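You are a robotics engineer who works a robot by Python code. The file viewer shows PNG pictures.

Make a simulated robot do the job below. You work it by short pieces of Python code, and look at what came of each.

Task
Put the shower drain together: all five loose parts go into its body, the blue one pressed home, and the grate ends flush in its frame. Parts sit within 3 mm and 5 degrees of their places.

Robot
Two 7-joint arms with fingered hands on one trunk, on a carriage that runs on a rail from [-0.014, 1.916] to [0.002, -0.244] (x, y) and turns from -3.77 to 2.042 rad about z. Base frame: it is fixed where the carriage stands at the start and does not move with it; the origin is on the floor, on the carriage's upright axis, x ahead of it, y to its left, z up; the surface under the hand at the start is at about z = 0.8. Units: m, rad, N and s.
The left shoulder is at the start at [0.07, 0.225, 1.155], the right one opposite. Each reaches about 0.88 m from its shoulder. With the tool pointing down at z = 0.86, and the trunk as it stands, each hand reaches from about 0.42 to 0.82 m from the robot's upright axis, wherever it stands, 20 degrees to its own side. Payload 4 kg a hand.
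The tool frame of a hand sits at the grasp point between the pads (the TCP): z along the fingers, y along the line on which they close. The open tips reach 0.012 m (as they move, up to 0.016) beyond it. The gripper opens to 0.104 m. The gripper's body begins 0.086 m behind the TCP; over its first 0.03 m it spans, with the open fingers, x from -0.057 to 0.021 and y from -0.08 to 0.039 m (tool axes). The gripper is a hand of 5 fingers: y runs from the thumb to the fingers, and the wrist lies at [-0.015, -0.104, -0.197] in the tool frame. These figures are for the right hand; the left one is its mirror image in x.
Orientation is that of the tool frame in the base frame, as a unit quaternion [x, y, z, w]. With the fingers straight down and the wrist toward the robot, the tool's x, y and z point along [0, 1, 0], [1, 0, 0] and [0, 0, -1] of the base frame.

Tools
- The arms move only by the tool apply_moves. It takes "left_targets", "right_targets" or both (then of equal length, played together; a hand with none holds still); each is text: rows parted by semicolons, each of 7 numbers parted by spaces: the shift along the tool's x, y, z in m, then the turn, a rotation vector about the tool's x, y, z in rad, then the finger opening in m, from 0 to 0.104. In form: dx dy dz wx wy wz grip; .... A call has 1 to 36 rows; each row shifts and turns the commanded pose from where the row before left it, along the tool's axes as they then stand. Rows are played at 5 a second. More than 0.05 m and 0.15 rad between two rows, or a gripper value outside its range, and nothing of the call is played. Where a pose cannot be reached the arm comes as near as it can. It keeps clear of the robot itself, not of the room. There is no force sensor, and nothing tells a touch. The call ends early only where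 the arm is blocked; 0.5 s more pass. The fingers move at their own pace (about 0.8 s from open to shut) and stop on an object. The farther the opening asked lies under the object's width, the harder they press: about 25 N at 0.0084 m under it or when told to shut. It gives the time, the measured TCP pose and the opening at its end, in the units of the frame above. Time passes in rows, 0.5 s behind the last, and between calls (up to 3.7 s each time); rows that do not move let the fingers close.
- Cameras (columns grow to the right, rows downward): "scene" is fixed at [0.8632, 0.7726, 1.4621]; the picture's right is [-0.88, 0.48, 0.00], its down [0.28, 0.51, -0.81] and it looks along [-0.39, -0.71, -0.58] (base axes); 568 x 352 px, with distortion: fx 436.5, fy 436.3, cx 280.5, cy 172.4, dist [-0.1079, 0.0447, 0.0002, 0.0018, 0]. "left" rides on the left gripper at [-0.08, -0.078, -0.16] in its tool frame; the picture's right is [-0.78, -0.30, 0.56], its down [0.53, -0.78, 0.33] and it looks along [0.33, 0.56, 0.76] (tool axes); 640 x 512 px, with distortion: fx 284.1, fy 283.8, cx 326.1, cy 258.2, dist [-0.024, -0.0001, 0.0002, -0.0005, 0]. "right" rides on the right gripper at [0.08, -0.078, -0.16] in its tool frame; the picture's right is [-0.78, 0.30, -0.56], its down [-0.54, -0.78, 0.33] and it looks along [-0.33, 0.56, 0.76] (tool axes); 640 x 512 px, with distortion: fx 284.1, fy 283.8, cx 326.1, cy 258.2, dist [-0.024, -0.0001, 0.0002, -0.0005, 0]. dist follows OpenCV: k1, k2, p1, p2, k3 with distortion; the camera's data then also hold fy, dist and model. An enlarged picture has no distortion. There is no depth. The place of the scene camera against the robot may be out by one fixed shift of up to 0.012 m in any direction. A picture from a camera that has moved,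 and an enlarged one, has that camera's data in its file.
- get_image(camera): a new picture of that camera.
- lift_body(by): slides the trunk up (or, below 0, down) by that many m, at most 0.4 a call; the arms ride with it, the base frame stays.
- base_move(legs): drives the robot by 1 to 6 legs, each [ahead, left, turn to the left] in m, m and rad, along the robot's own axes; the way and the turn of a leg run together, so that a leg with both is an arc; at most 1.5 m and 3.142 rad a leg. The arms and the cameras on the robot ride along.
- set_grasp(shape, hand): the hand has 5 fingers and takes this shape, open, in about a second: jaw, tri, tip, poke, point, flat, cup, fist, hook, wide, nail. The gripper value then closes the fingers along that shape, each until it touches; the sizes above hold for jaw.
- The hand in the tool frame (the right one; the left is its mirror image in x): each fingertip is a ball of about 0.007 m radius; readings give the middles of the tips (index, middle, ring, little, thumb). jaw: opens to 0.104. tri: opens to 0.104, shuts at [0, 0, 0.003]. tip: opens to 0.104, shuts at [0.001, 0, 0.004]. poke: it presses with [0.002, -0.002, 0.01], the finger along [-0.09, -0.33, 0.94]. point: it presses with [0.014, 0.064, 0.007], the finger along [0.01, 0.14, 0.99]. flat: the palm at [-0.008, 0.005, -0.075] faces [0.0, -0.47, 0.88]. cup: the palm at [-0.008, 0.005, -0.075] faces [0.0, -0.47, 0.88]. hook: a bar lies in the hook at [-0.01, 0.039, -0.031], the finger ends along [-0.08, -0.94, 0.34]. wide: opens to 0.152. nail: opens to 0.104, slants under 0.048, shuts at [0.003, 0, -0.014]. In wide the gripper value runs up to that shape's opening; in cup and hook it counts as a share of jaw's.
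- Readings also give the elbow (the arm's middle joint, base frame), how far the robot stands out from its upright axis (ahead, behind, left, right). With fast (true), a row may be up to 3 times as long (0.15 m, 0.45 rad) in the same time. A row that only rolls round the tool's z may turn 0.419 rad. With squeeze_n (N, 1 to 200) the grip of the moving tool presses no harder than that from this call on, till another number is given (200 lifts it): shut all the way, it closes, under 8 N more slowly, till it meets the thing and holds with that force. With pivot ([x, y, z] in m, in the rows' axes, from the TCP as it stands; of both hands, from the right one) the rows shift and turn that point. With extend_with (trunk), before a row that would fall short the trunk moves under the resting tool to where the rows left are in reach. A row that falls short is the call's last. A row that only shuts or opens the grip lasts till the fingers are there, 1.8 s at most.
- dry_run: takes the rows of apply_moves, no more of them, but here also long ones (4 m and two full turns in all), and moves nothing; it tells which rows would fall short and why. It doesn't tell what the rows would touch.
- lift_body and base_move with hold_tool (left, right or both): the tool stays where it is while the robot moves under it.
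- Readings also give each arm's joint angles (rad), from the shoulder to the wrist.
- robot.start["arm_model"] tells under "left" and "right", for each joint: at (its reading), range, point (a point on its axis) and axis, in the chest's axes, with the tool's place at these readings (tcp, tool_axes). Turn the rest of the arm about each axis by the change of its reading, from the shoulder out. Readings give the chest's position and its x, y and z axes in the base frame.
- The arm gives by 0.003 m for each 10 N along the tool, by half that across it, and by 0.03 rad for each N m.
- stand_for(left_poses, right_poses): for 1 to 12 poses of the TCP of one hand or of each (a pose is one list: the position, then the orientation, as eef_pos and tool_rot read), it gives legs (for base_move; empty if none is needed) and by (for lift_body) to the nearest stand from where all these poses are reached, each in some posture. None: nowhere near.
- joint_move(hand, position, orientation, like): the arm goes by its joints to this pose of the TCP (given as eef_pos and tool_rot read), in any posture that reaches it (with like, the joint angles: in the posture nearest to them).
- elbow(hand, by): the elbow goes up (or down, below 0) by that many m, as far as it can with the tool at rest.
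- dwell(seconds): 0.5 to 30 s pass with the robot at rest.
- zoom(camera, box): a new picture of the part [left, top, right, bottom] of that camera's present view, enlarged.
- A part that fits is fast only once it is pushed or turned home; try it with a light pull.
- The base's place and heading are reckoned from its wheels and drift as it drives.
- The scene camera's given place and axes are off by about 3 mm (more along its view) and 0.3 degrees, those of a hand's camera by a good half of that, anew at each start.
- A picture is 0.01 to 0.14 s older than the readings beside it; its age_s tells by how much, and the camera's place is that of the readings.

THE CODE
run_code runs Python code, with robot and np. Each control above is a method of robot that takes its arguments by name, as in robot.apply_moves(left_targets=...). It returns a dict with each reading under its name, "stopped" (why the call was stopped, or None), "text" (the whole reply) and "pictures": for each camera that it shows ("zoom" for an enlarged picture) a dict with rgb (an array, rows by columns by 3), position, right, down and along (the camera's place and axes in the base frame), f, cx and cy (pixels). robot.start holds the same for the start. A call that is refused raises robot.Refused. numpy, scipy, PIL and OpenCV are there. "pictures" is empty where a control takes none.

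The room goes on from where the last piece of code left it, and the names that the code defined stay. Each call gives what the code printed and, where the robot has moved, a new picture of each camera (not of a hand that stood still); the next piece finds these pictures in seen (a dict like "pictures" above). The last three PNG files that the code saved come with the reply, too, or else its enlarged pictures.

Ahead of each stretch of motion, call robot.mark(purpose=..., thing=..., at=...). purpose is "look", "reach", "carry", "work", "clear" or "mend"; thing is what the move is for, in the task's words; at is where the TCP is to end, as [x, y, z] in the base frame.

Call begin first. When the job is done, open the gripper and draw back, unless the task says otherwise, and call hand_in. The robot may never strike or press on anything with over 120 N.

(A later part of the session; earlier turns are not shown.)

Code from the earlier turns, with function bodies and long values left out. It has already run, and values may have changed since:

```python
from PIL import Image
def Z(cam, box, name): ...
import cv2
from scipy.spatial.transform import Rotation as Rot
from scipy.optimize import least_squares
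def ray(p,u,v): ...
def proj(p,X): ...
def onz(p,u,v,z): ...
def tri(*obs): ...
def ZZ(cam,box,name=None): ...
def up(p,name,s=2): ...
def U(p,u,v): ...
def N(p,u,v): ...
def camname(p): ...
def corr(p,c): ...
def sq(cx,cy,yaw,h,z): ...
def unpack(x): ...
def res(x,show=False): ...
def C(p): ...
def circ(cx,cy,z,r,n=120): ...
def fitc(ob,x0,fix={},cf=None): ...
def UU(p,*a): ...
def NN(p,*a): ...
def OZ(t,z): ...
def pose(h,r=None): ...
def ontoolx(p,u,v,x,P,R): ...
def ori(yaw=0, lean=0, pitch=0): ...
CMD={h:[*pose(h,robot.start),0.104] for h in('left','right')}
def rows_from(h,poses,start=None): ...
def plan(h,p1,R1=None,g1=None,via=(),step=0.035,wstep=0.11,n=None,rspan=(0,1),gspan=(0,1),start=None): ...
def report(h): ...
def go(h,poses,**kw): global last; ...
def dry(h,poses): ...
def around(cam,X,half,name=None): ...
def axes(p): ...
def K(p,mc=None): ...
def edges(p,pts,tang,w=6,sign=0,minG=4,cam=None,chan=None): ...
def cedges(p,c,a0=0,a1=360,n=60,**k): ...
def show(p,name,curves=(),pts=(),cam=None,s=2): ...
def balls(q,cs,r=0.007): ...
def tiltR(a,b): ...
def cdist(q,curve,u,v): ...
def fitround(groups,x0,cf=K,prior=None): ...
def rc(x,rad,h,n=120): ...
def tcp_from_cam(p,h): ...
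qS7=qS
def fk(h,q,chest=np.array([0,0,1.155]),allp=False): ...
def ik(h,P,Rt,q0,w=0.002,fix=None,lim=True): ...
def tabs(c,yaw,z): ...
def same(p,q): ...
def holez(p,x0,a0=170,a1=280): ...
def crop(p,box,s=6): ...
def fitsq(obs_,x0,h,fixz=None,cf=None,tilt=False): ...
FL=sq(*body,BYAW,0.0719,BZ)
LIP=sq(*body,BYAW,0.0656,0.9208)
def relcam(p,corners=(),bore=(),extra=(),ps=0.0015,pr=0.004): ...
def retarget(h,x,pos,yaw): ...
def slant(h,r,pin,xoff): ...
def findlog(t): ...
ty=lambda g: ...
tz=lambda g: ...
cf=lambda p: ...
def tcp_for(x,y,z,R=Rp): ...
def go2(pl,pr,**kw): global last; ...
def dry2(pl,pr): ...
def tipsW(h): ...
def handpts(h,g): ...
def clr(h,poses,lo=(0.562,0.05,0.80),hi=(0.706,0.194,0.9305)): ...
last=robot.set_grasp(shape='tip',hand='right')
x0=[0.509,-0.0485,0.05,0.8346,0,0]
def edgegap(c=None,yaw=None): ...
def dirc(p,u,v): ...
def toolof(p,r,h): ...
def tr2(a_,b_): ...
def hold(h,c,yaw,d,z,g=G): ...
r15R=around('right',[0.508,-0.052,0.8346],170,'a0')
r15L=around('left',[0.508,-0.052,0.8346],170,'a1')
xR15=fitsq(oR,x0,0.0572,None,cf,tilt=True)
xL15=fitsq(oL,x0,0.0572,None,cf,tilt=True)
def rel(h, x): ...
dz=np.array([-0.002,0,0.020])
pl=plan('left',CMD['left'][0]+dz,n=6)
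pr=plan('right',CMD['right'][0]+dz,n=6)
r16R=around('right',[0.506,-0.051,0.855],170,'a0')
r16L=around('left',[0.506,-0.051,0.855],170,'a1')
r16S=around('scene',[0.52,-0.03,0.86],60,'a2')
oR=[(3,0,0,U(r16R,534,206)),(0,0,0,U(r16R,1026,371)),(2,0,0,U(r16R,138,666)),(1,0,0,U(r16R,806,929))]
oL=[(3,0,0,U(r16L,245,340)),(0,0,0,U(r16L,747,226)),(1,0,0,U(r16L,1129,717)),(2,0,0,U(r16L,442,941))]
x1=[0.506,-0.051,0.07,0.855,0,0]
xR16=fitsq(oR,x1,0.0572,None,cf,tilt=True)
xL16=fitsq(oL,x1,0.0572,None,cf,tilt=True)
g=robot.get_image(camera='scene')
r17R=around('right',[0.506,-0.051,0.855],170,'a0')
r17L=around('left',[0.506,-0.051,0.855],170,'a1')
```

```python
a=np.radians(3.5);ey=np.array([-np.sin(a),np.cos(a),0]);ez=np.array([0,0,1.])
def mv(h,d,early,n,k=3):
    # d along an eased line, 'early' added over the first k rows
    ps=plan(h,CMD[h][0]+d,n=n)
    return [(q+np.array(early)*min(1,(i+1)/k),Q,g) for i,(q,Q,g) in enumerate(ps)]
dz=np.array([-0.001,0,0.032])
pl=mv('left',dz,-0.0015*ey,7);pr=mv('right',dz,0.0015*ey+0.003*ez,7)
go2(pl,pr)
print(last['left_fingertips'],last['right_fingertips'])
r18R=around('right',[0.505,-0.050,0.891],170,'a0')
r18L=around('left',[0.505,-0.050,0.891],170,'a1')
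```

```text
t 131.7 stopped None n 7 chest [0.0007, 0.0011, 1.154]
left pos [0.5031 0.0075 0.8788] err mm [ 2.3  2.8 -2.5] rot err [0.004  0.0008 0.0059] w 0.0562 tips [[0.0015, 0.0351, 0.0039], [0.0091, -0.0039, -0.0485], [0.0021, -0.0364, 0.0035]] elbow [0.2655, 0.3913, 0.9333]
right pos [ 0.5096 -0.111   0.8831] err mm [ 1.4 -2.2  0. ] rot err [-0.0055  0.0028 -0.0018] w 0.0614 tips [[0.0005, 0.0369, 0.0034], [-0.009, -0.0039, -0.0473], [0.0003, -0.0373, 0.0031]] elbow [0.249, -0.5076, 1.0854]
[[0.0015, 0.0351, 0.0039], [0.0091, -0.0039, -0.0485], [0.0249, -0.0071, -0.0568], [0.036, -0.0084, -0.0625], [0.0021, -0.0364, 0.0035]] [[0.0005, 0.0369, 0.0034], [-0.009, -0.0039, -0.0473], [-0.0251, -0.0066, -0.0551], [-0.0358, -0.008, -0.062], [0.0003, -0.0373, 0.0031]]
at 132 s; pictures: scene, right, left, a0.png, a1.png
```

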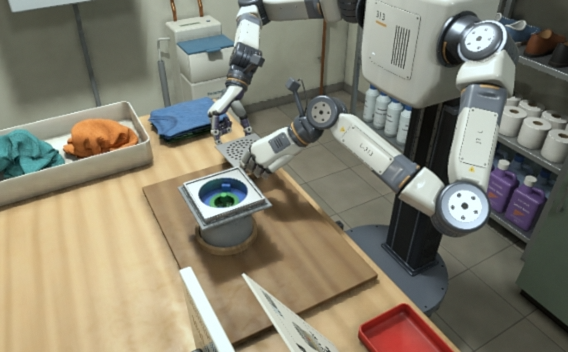

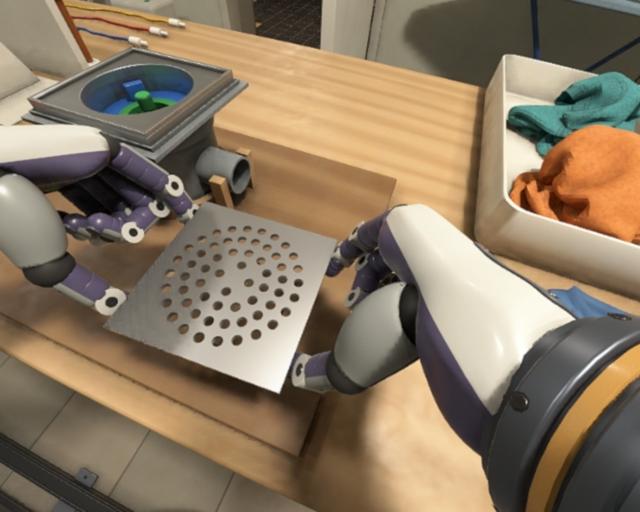

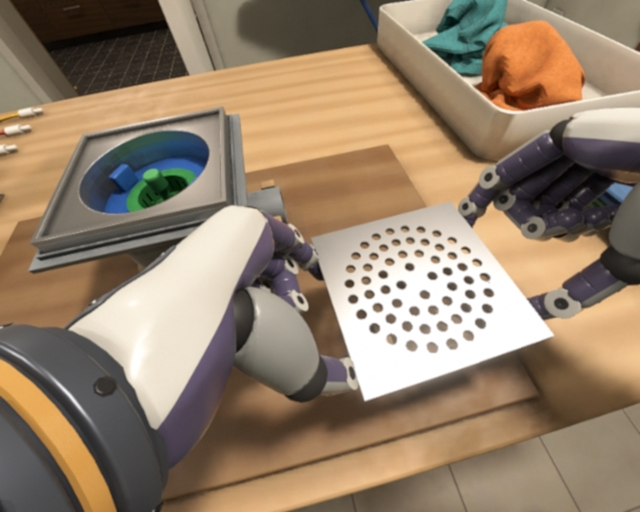

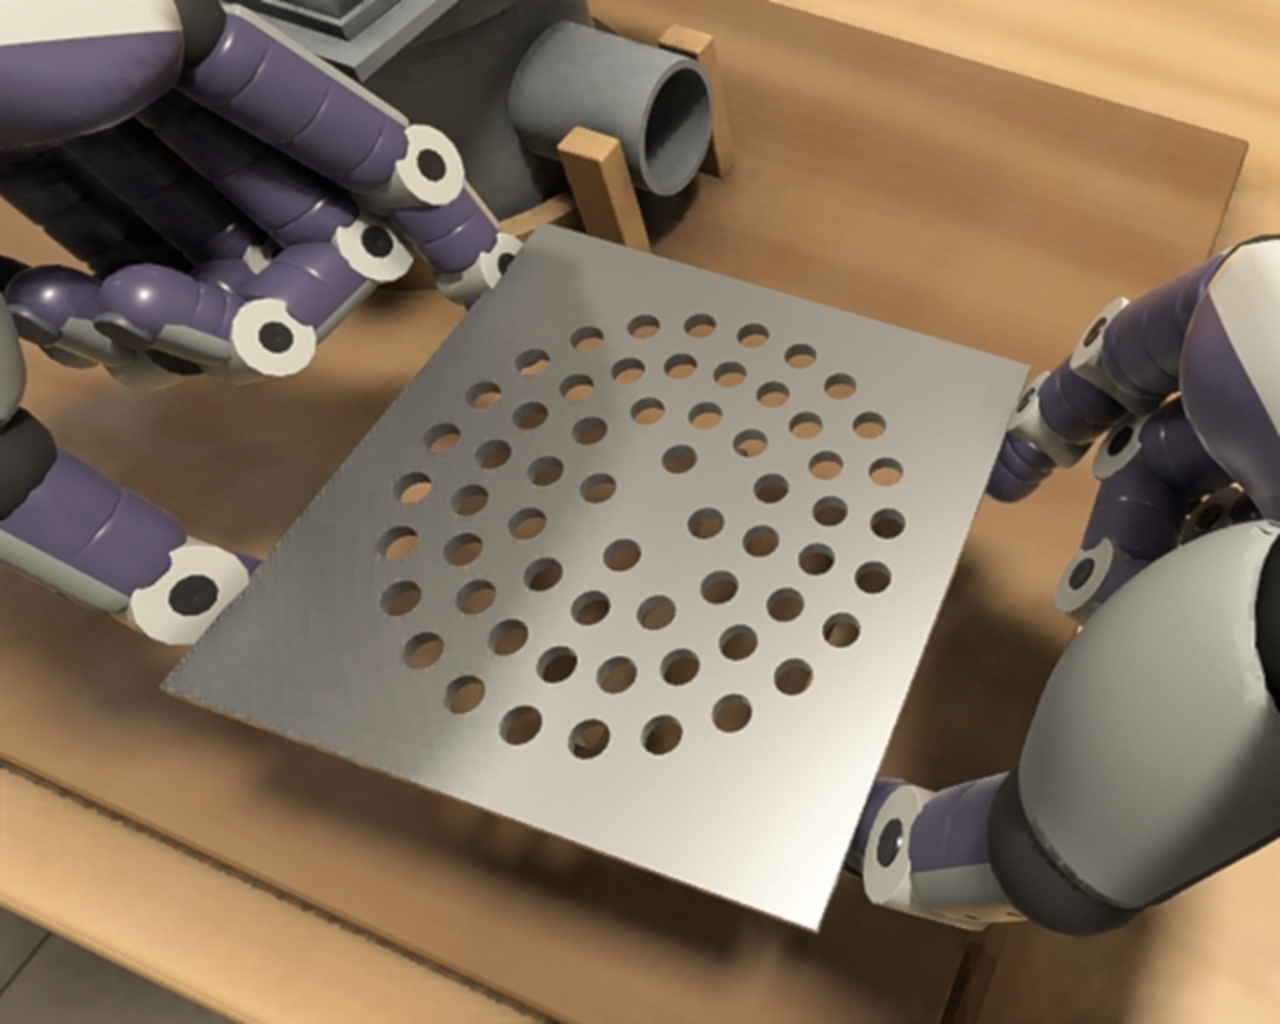

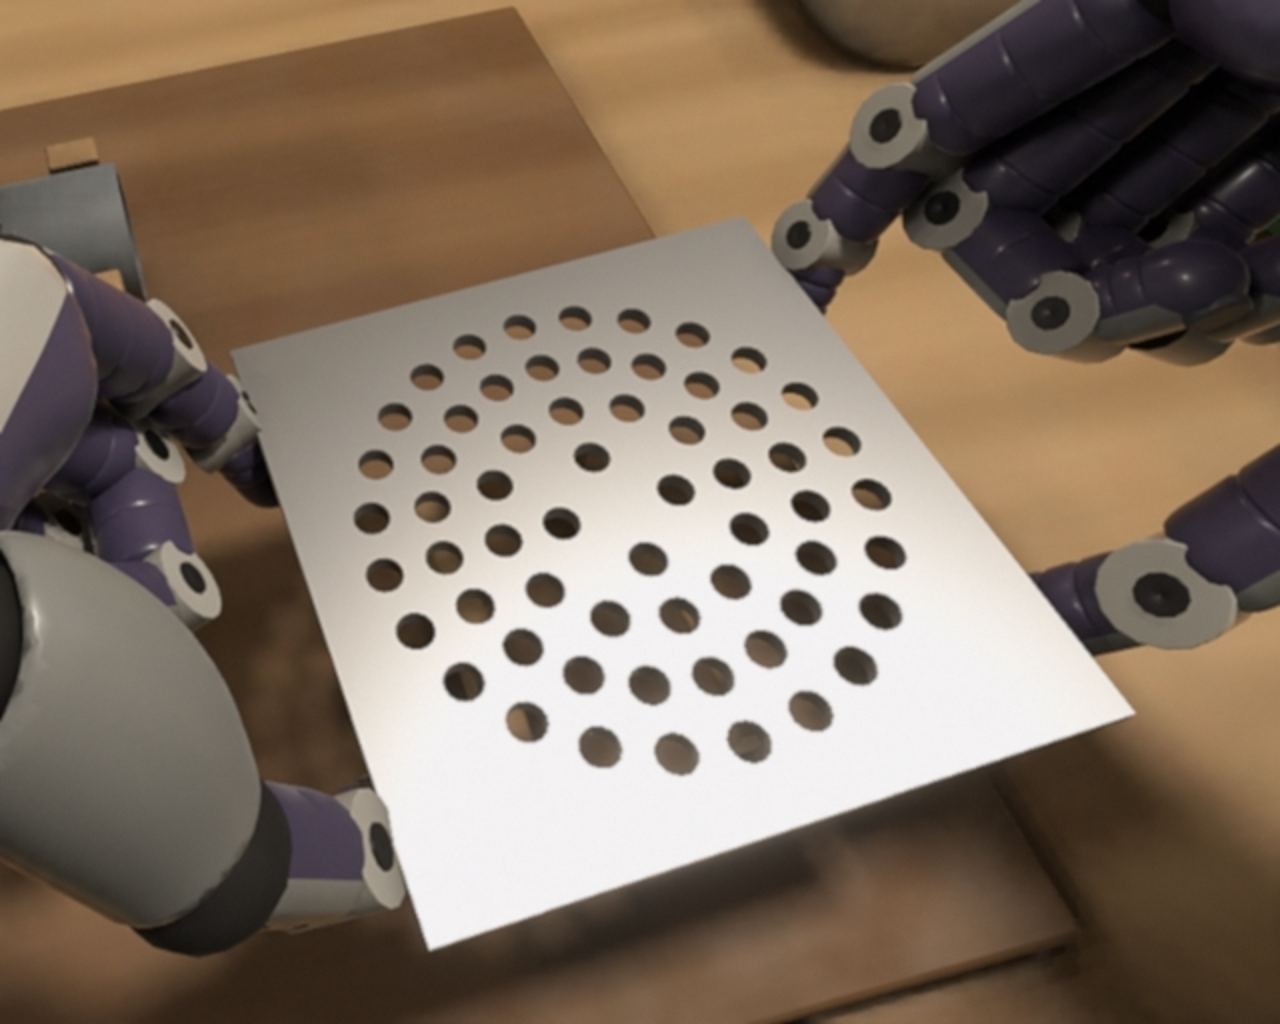

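```python
oR=[(3,0,0,U(r18R,543,224)),(0,0,0,U(r18R,1031,366)),(2,0,0,U(r18R,160,687)),(1,0,0,U(r18R,818,931))]
oL=[(3,0,0,U(r18L,232,352)),(0,0,0,U(r18L,742,217)),(1,0,0,U(r18L,1135,713)),(2,0,0,U(r18L,430,950))]
x1=[0.506,-0.051,0.07,0.89,0,0]
xR18=fitsq(oR,x1,0.0572,None,cf,tilt=True);xL18=fitsq(oL,x1,0.0572,None,cf,tilt=True)
rel('left',xL18);rel('right',xR18)
xb=fitsq(oR+oL,x1,0.0572,None,cf,tilt=True)
print(CMD['left'][0],CMD['right'][0])
```

```text
sq [ 0.5052 -0.0508  0.0619  0.8908  0.0026  0.0091] yaw deg 3.55 tilt [0.15 0.52] rms 0.31
sq [ 0.5061 -0.0479  0.0619  0.8911  0.0082  0.0098] yaw deg 3.54 tilt [0.47 0.56] rms 0.29
left tips in plate frame mm [[35.6, 55.1, -16.6], [-35.9, 54.6, -17.2]]
right tips in plate frame mm [[37.6, -57.8, -10.0], [-36.5, -58.8, -10.2]]
sq [ 0.5061 -0.0492  0.0618  0.8892  0.0075 -0.0011] yaw deg 3.54 tilt [ 0.43 -0.06] rms 2.36
[0.5008 0.0047 0.8813] [ 0.5082 -0.1088  0.8831]
at 132 s; pictures: none, as the robot has not moved
```

```python
def rigid(c0,c1,dyaw,via=(),n=10,extra=None,rspan=(0,1)):
    c0=np.array(c0,float)
    path=plan('left',np.array(c1,float),Rot.from_euler('z',dyaw,degrees=True).as_matrix(),0,via=via,n=n,start=[c0,np.eye(3),0],rspan=rspan)
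    out={}
    for h in('left','right'):
        p,Rr,g=CMD[h];e=np.zeros(3) if extra is None else np.array(extra[h])
        out[h]=[(c+D@(p-c0)+e*(i+1)/n,D@Rr,g) for i,(c,D,_) in enumerate(path)]
    return out,path
c0=np.array([0.5057,-0.0494,0.891]);c1=np.array([0.6338,0.1219,0.9635])
M,path=rigid(c0,c1,0.36-3.55,via=[c0+[-0.004,-0.003,0.10],c0+[0.02,0.03,0.105],c1+[-0.004,-0.006,0.022]],n=25,extra={'left':[0,-0.0005,0],'right':[0,0.0005,0]},rspan=(0.2,0.9))
print(clr('left',M['left']));print(clr('right',M['right']))
print([ (c*1000).round(0).tolist() for c,_,_ in path])
dry2(M['left'],M['right'])
```

```text
[25. 25. 25. 25. 25. 24. 21. 21. 25. 31. 31. 33. 35. 35. 35. 34. 33. 31. 29. 26. 24. 21. 18. 15. 14.]
[151. 151. 151. 151. 151. 149. 144. 138. 129. 120. 110. 100.  90.  80.  69.  59.  50.  41.  33.  28.  25.  22.  19.  17.  16.]
[[506.0, -49.0, 892.0], [506.0, -50.0, 896.0], [505.0, -50.0, 902.0], [505.0, -49.0, 910.0], [506.0, -49.0, 921.0], [507.0, -47.0, 934.0], [510.0, -43.0, 948.0], [515.0, -36.0, 960.0], [521.0, -26.0, 970.0], [530.0, -16.0, 976.0], [538.0, -4.0, 980.0], [547.0, 8.0, 983.0], [556.0, 19.0, 984.0], [565.0, 31.0, 985.0], [574.0, 43.0, 985.0], [583.0, 55.0, 984.0], [592.0, 67.0, 983.0], [601.0, 79.0, 981.0], [610.0, 91.0, 979.0], [618.0, 101.0, 976.0], [624.0, 109.0, 973.0], [629.0, 115.0, 970.0], [632.0, 119.0, 967.0], [634.0, 121.0, 965.0], [634.0, 122.0, 964.0]]
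every row is in reach
left fingertips at the last pose, as now bent (base frame): [[0.669, 0.176, 0.949], [0.629, 0.21, 0.99], [0.625, 0.227, 0.987], [0.624, 0.24, 0.987], [0.597, 0.176, 0.949]]
right fingertips at the last pose, as now bent (base frame): [[0.671, 0.066, 0.953], [0.631, 0.031, 0.992], [0.628, 0.013, 0.99], [0.627, 0.0, 0.99], [0.596, 0.064, 0.954]]
at 132 s; pictures: scene
```

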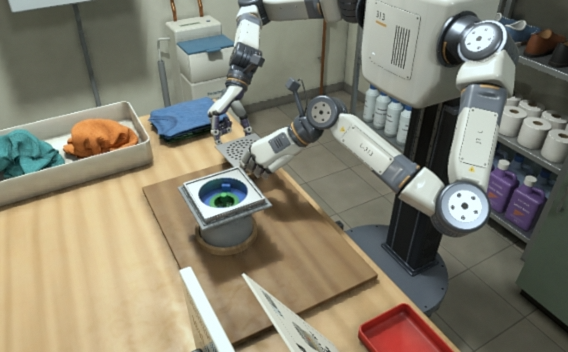

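```python
go2(M['left'],M['right'])
r19R=around('right',[0.634,0.122,0.95],190,'a0')
r19L=around('left',[0.634,0.122,0.95],190,'a1')
r19S=around('scene',[0.634,0.122,0.94],60,'a2')
```

```text
t 137.1 stopped None n 25 chest [0.0012, -0.0005, 1.1557]
left pos [0.6331 0.1791 0.9526] err mm [ 1.1  3.4 -1.2] rot err [0.004  0.0018 0.0142] w 0.0572 tips [[0.0014, 0.0373, 0.0044], [0.0091, -0.0039, -0.0485], [0.0021, -0.0364, 0.0035]] elbow [0.2709, 0.453, 1.0053]
right pos [0.6362 0.0614 0.9551] err mm [ 3.3 -1.5 -0.5] rot err [-0.0027  0.005  -0.0044] w 0.0607 tips [[0.0005, 0.0369, 0.0034], [-0.009, -0.0039, -0.0473], [0.0003, -0.0373, 0.0031]] elbow [0.3867, -0.3407, 1.1033]
at 137 s; pictures: scene, right, left, a0.png, a1.png, a2.png
```

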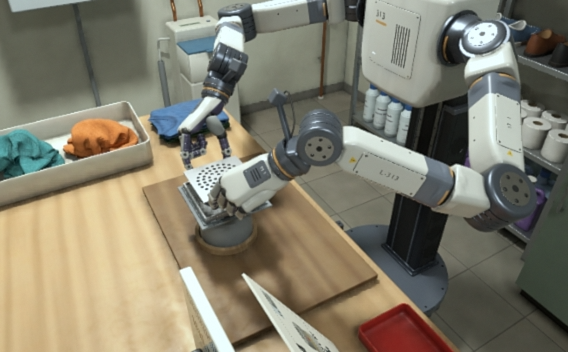

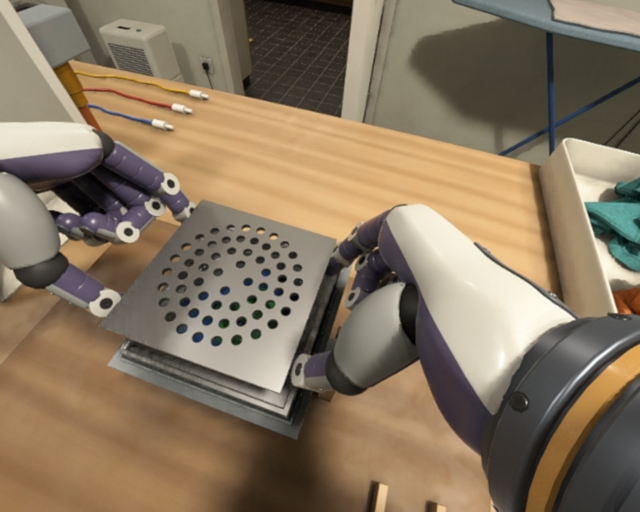

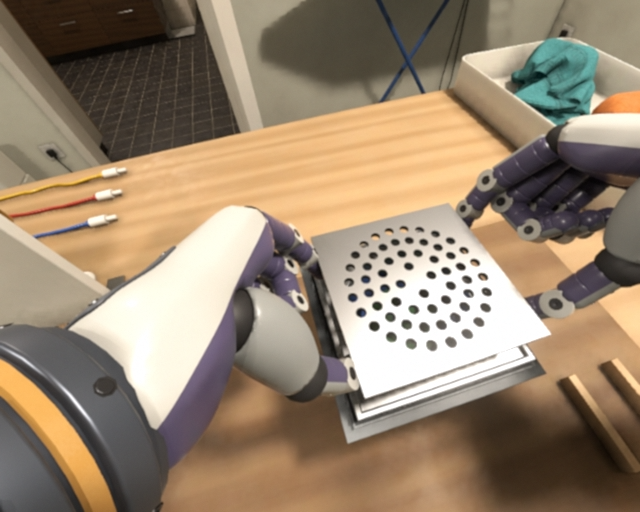

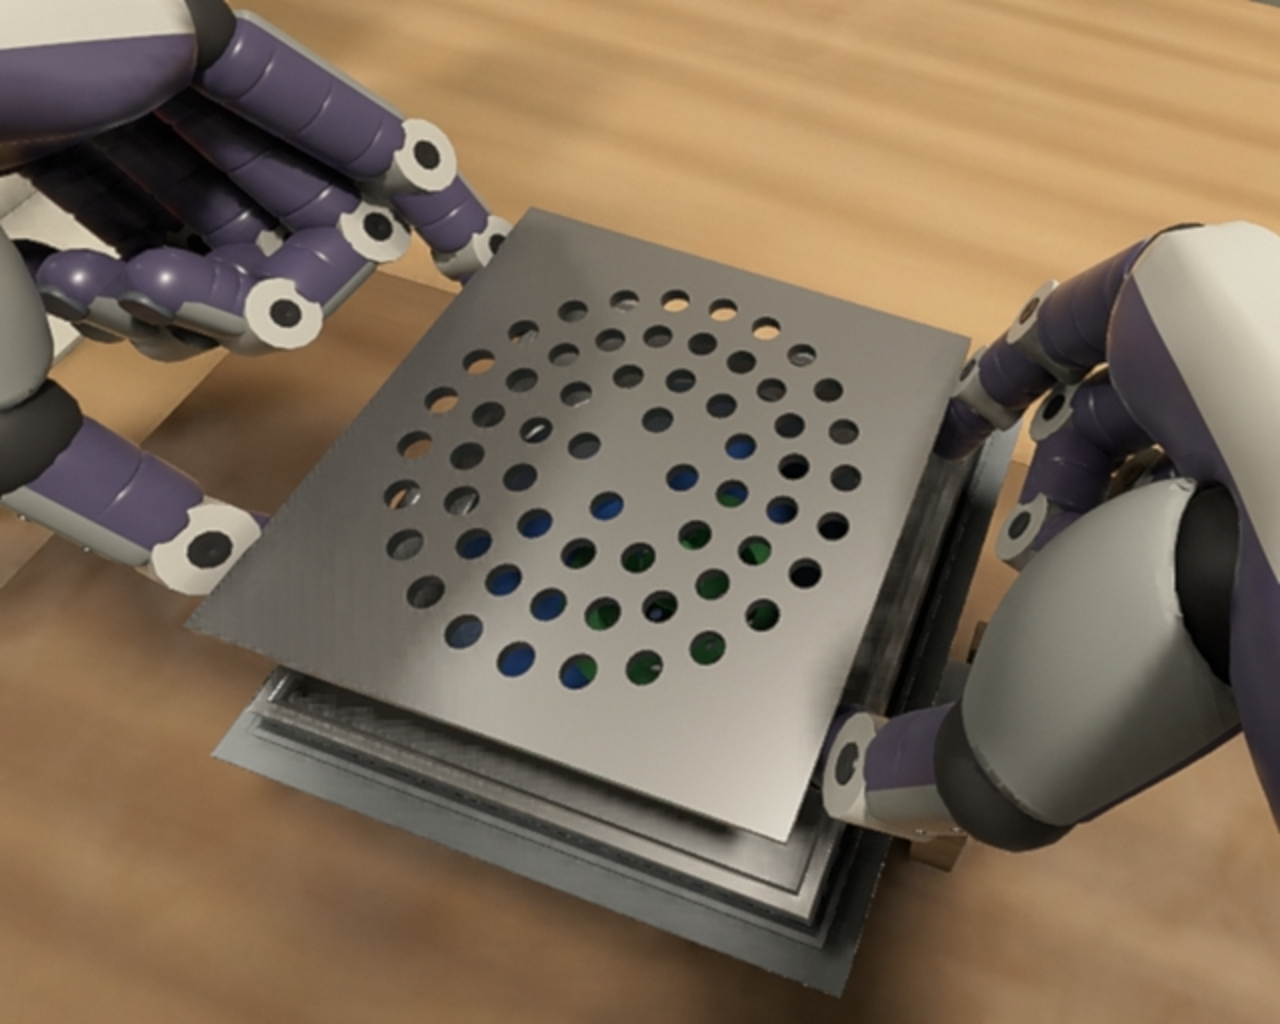

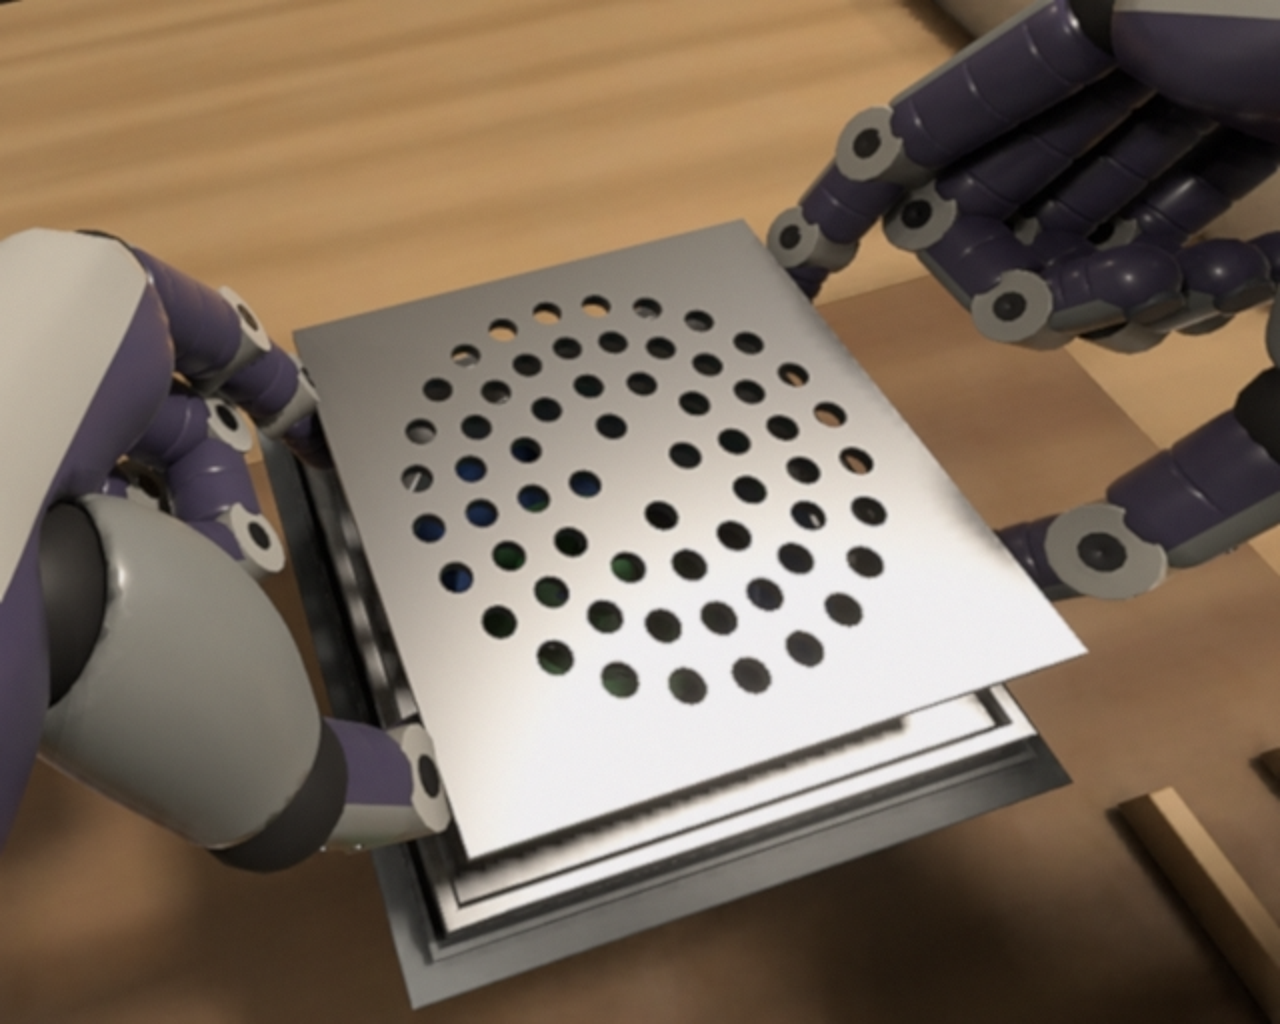

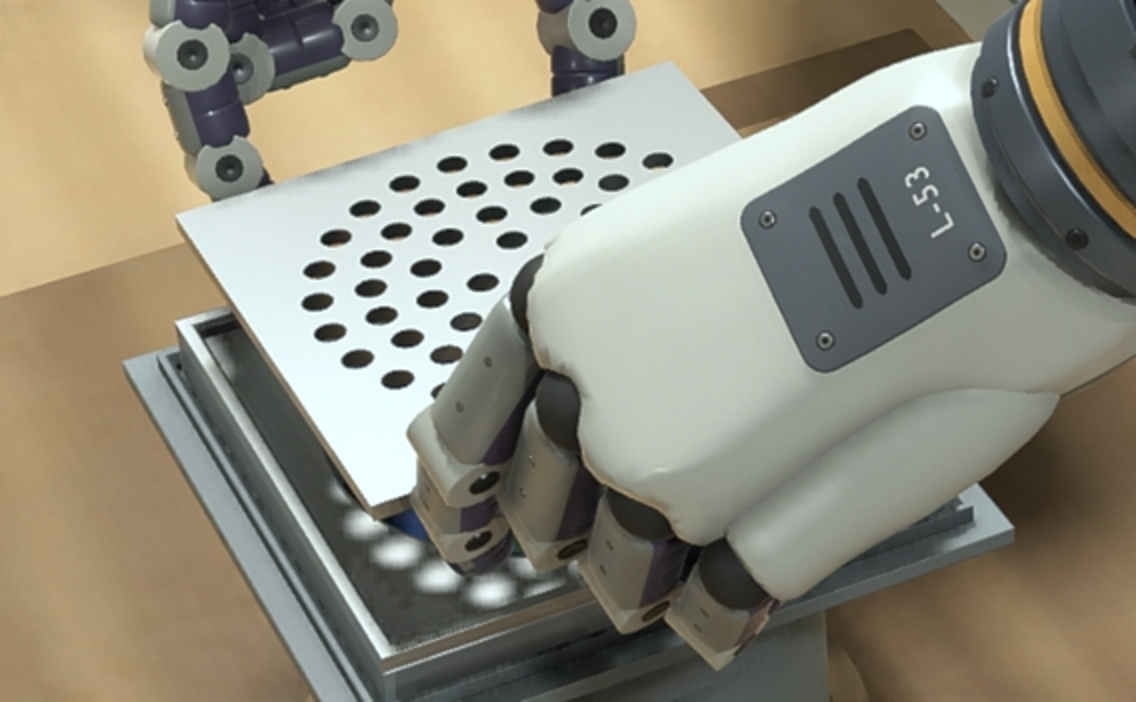

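```python
print(FL,LIP)
FC=np.array([0.6338,0.1219]);FY=np.radians(0.36)
FO=sq(*FC,FY,0.0619,0.9305);FI=sq(*FC,FY,0.0589,0.9305)
zR=around('right',[0.574,0.122,0.937],125,'a0')
zL=around('left',[0.574,0.122,0.937],125,'a1')
def ov(p,name,sets,cam=None):
    im=cv2.resize(np.ascontiguousarray(p['rgb']),None,fx=2,fy=2,interpolation=cv2.INTER_CUBIC)
    for X,col in sets:
        for a in (proj(cam or cf(p),np.array(X))+.5)*2:
            if np.all(np.abs(a)<5000): cv2.circle(im,(int(a[0]*16),int(a[1]*16)),40,col,-1,cv2.LINE_AA,4)
    Image.fromarray(im).save(name+'.png')
for p in(zR,zL,r19S):
    print(p['cam'],[((proj(cf(p),np.array(X))+.5)*2).round(0).tolist() for X in(FL,FO,FI)])
```

```text
[[0.7066 0.0506 0.917 ]
 [0.5628 0.0496 0.917 ]
 [0.5618 0.1934 0.917 ]
 [0.7056 0.1944 0.917 ]] [[0.7003 0.0569 0.9208]
 [0.5691 0.0559 0.9208]
 [0.5681 0.1871 0.9208]
 [0.6993 0.1881 0.9208]]
right [[[1424.0, -74.0], [1152.0, 798.0], [203.0, 437.0], [729.0, -277.0]], [[1366.0, -85.0], [1102.0, 681.0], [260.0, 367.0], [730.0, -272.0]], [[1345.0, -76.0], [1089.0, 647.0], [294.0, 353.0], [736.0, -256.0]]]
left [[[589.0, -284.0], [1116.0, 459.0], [126.0, 802.0], [-123.0, -89.0]], [[589.0, -279.0], [1057.0, 386.0], [178.0, 684.0], [-64.0, -100.0]], [[582.0, -263.0], [1022.0, 371.0], [192.0, 650.0], [-43.0, -91.0]]]
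scene [[[122.0, 362.0], [722.0, 179.0], [1014.0, 527.0], [357.0, 759.0]], [[175.0, 322.0], [699.0, 164.0], [949.0, 464.0], [382.0, 658.0]], [[193.0, 326.0], [693.0, 174.0], [929.0, 460.0], [391.0, 644.0]]]
at 137 s; pictures: a0.png, a1.png
```

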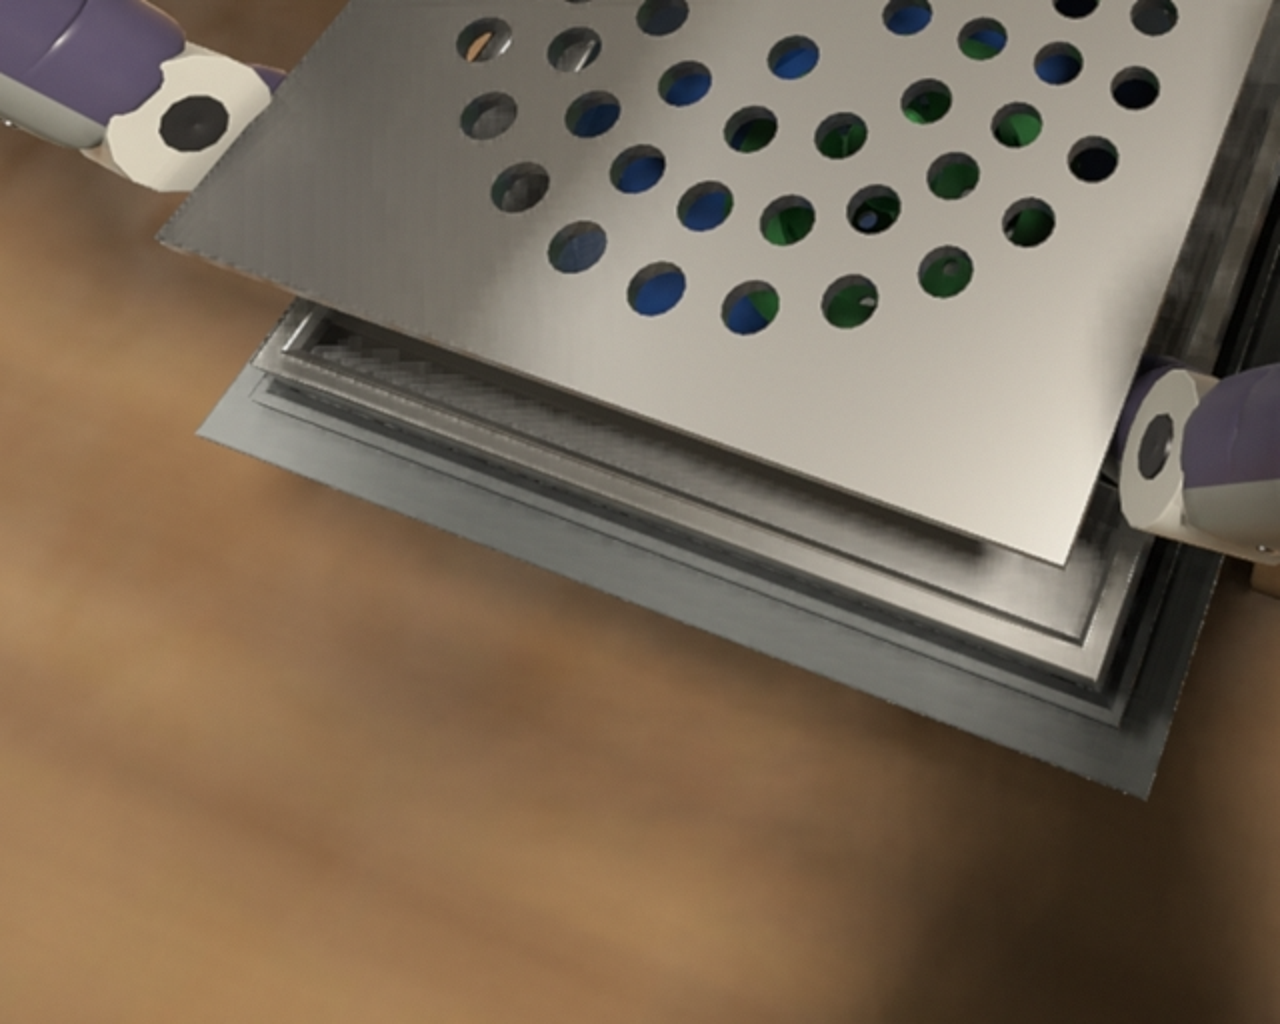

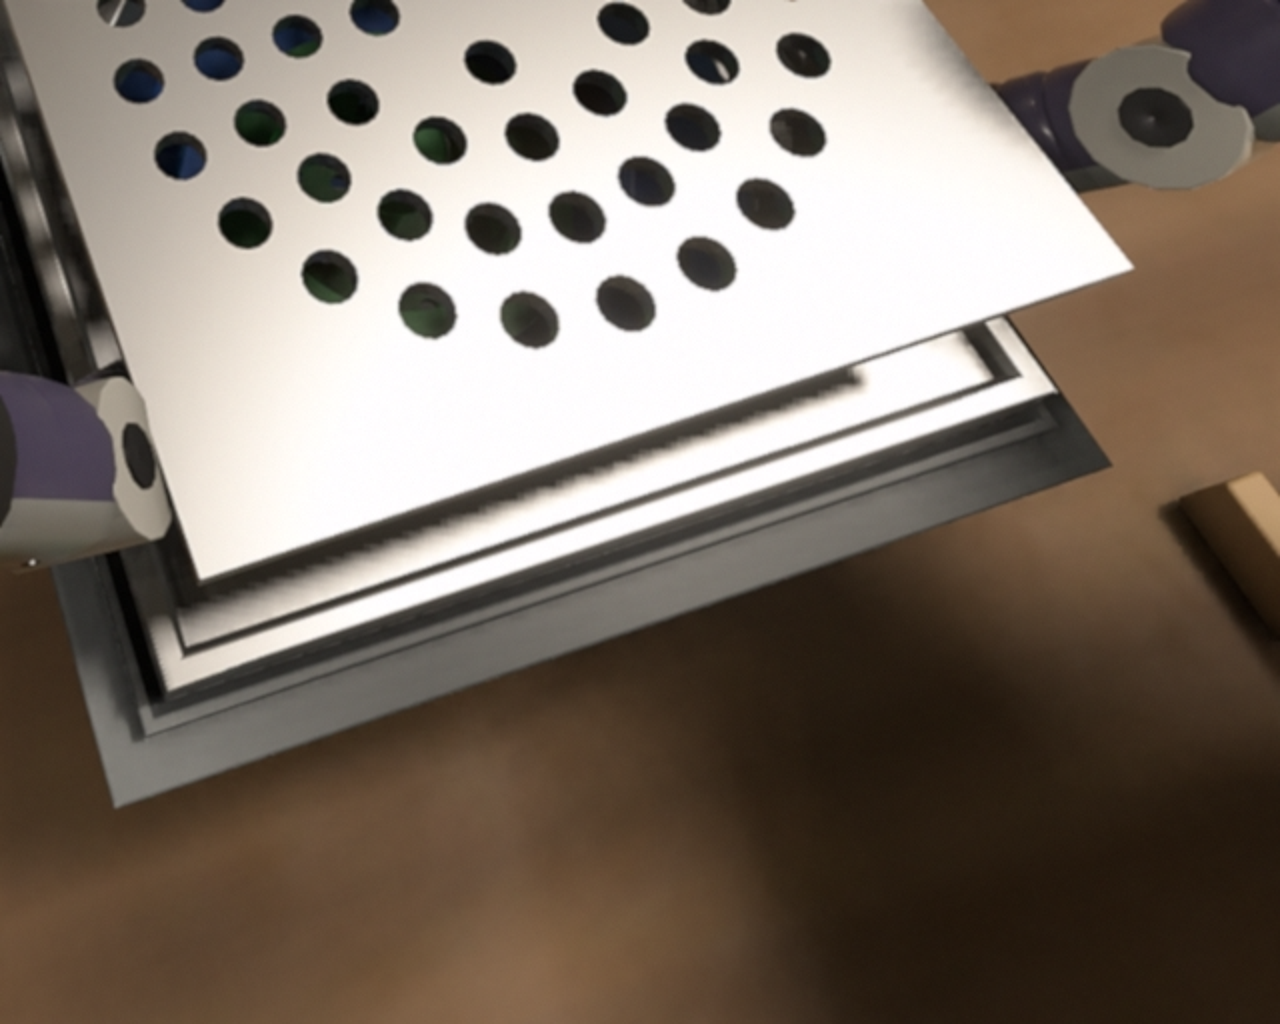

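```python
def bundle(plate,fixed,x0,sig=(0.001,0.004),pr=True):
    cams=['right','left']
    def cam(p,x):
        if p['cam']=='scene': return same(p,qS7)
        i=cams.index(p['cam']);return corr(K(p),x[6+6*i:12+6*i])
    def PL(x):
        return np.array([tiltR(x[4],x[5])@c for c in sq(0,0,x[2],0.0572,0)])+[x[0],x[1],x[3]]
    def f(x):
        r=[];C=PL(x)
        for i,(p,u,v) in plate: r+=list((proj(cam(p,x),C[i])[0]-[u,v])/0.6)
        for X,(p,u,v) in fixed: r+=list((proj(cam(p,x),X)[0]-[u,v])/0.6)
        for i in range(2): r+=list(x[6+6*i:9+6*i]/SG[0])+list(x[9+6*i:12+6*i]/SG[1])
        return r
    s=least_squares(f,np.r_[x0,np.zeros(12)],x_scale=1e-3);x=s.x
    sd=np.sqrt(np.diag(np.linalg.inv(s.jac.T@s.jac)))
    print('plate-frame mm',((x[:2]-FC)*1000).round(2),'top z',x[3].round(4),'yaw-frame',np.degrees(x[2]-FY).round(2),'tilt',np.degrees(x[4:6]).round(2),'rms',np.sqrt(np.mean(np.array(s.fun[:-12])**2)).round(2),'sd mm',(sd[[0,1,3]]*1000).round(2))
    print('cam corr',(x[6:]*1000).round(1))
    return x,PL(x)
```

```text
at 137 s; pictures: none, as the robot has not moved
```

```python
SG=(0.001,0.004)
plate=[(3,U(r19R,532,207)),(0,U(r19R,971,339)),(2,U(zR,158,238)),(1,U(zR,1064,566)),
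       (3,U(r19L,293,331)),(0,U(r19L,742,219)),(1,U(zL,1134,267)),(2,U(zL,201,581)),
       (0,U(r19S,176,215)),(1,U(r19S,671,62)),(3,U(r19S,371,505))]
fixed=[(FL[2],U(zR,195,433)),(FL[1],U(zR,1148,800)),(FO[2],U(zR,251,365)),(FO[1],U(zR,1096,681)),(FI[2],U(zR,283,351)),(FI[1],U(zR,1083,645)),
       (FL[2],U(zL,116,807)),(FL[1],U(zL,1112,465)),(FO[2],U(zL,168,690)),(FO[1],U(zL,1057,392)),(FI[2],U(zL,184,656)),(FI[1],U(zL,1020,377))]
xb,C=bundle(plate,fixed,[0.634,0.122,0.006,0.963,0,0])
xb2,C2=bundle(plate[:8],fixed,[0.634,0.122,0.006,0.963,0,0])
print(C.round(4))
oR=[(i,0,0,o) for i,o in plate[:4]];oL=[(i,0,0,o) for i,o in plate[4:8]]
xR=fitsq(oR,xb[:6],0.0572,None,cf,tilt=True);xL=fitsq(oL,xb[:6],0.0572,None,cf,tilt=True)
rel('left',xL);rel('right',xR)
print(tipsW('left'),tipsW('right'),CMD['left'][0],CMD['right'][0])
```

```text
plate-frame mm [1.93 0.43] top z 0.964 yaw-frame 0.45 tilt [1.53 0.79] rms 0.89 sd mm [0.08 0.11 0.14]
cam corr [ 0.  -0.4 -0.8 -1.2 -1.5  1.5  0.6 -0.8 -1.3 -3.   0.7  1.4]
plate-frame mm [1.99 0.49] top z 0.9638 yaw-frame 0.47 tilt [1.44 0.91] rms 0.89 sd mm [0.1  0.12 0.24]
cam corr [ 0.3 -0.3 -0.9 -1.5 -0.2  1.7  0.8 -0.6 -1.4 -3.7  1.9  1.6]
[[0.6937 0.066  0.9616]
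 [0.5793 0.0643 0.9632]
 [0.5777 0.1787 0.9663]
 [0.6921 0.1803 0.9647]]
sq [0.6357 0.123  0.0121 0.9643 0.0334 0.0109] yaw deg 0.69 tilt [1.92 0.63] rms 0.28
sq [0.6351 0.1236 0.0144 0.9654 0.033  0.0166] yaw deg 0.82 tilt [1.89 0.95] rms 0.34
left tips in plate frame mm [[36.4, 54.4, -18.6], [-37.4, 54.2, -19.3]]
right tips in plate frame mm [[36.7, -59.7, -9.6], [-37.5, -60.2, -9.8]]
[[0.6704 0.1792 0.9481]
 [0.5967 0.1779 0.9486]] [[0.6731 0.0641 0.9523]
 [0.5989 0.0628 0.9528]] [0.632  0.1757 0.9538] [0.6329 0.0629 0.9556]
at 137 s; pictures: none, as the robot has not moved
```

```python
c0=np.array([xb[0],xb[1],xb[3]]);c1=c0+[-0.0013,0,-0.0075]
M,path=rigid(c0,c1,-0.45,n=5,extra={'left':[0,0.0022,0],'right':[0,-0.0012,-0.0025]})
go2(M['left'],M['right'])
r20R=around('right',[0.628,0.122,0.945],190,'a0')
r20L=around('left',[0.628,0.122,0.945],190,'a1')
r20S=around('scene',[0.634,0.122,0.94],60,'a2')
print(tipsW('left'),tipsW('right'))
```

```text
t 138.5 stopped None n 5 chest [0.0003, 0.0006, 1.1525]
left pos [0.6321 0.1811 0.9447] err mm [ 1.   3.1 -1.6] rot err [ 0.0027 -0.0007  0.0081] w 0.0572 tips [[0.0002, 0.0358, 0.0045], [0.0091, -0.0039, -0.0485], [0.0026, -0.0374, 0.0031]] elbow [0.2672, 0.4552, 1.0024]
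right pos [0.6308 0.0611 0.9448] err mm [-0.4 -0.6 -0.8] rot err [-0.0054  0.0058  0.0007] w 0.0602 tips [[0.0005, 0.0369, 0.0034], [-0.009, -0.0039, -0.0473], [0.0019, -0.0386, 0.0029]] elbow [0.3839, -0.3453, 1.1015]
[[0.6679 0.1795 0.9408]
 [0.5947 0.181  0.9407]] [[0.6677 0.0637 0.942 ]
 [0.5922 0.0638 0.9436]]
at 139 s; pictures: scene, right, left, a0.png, a1.png, a2.png
```

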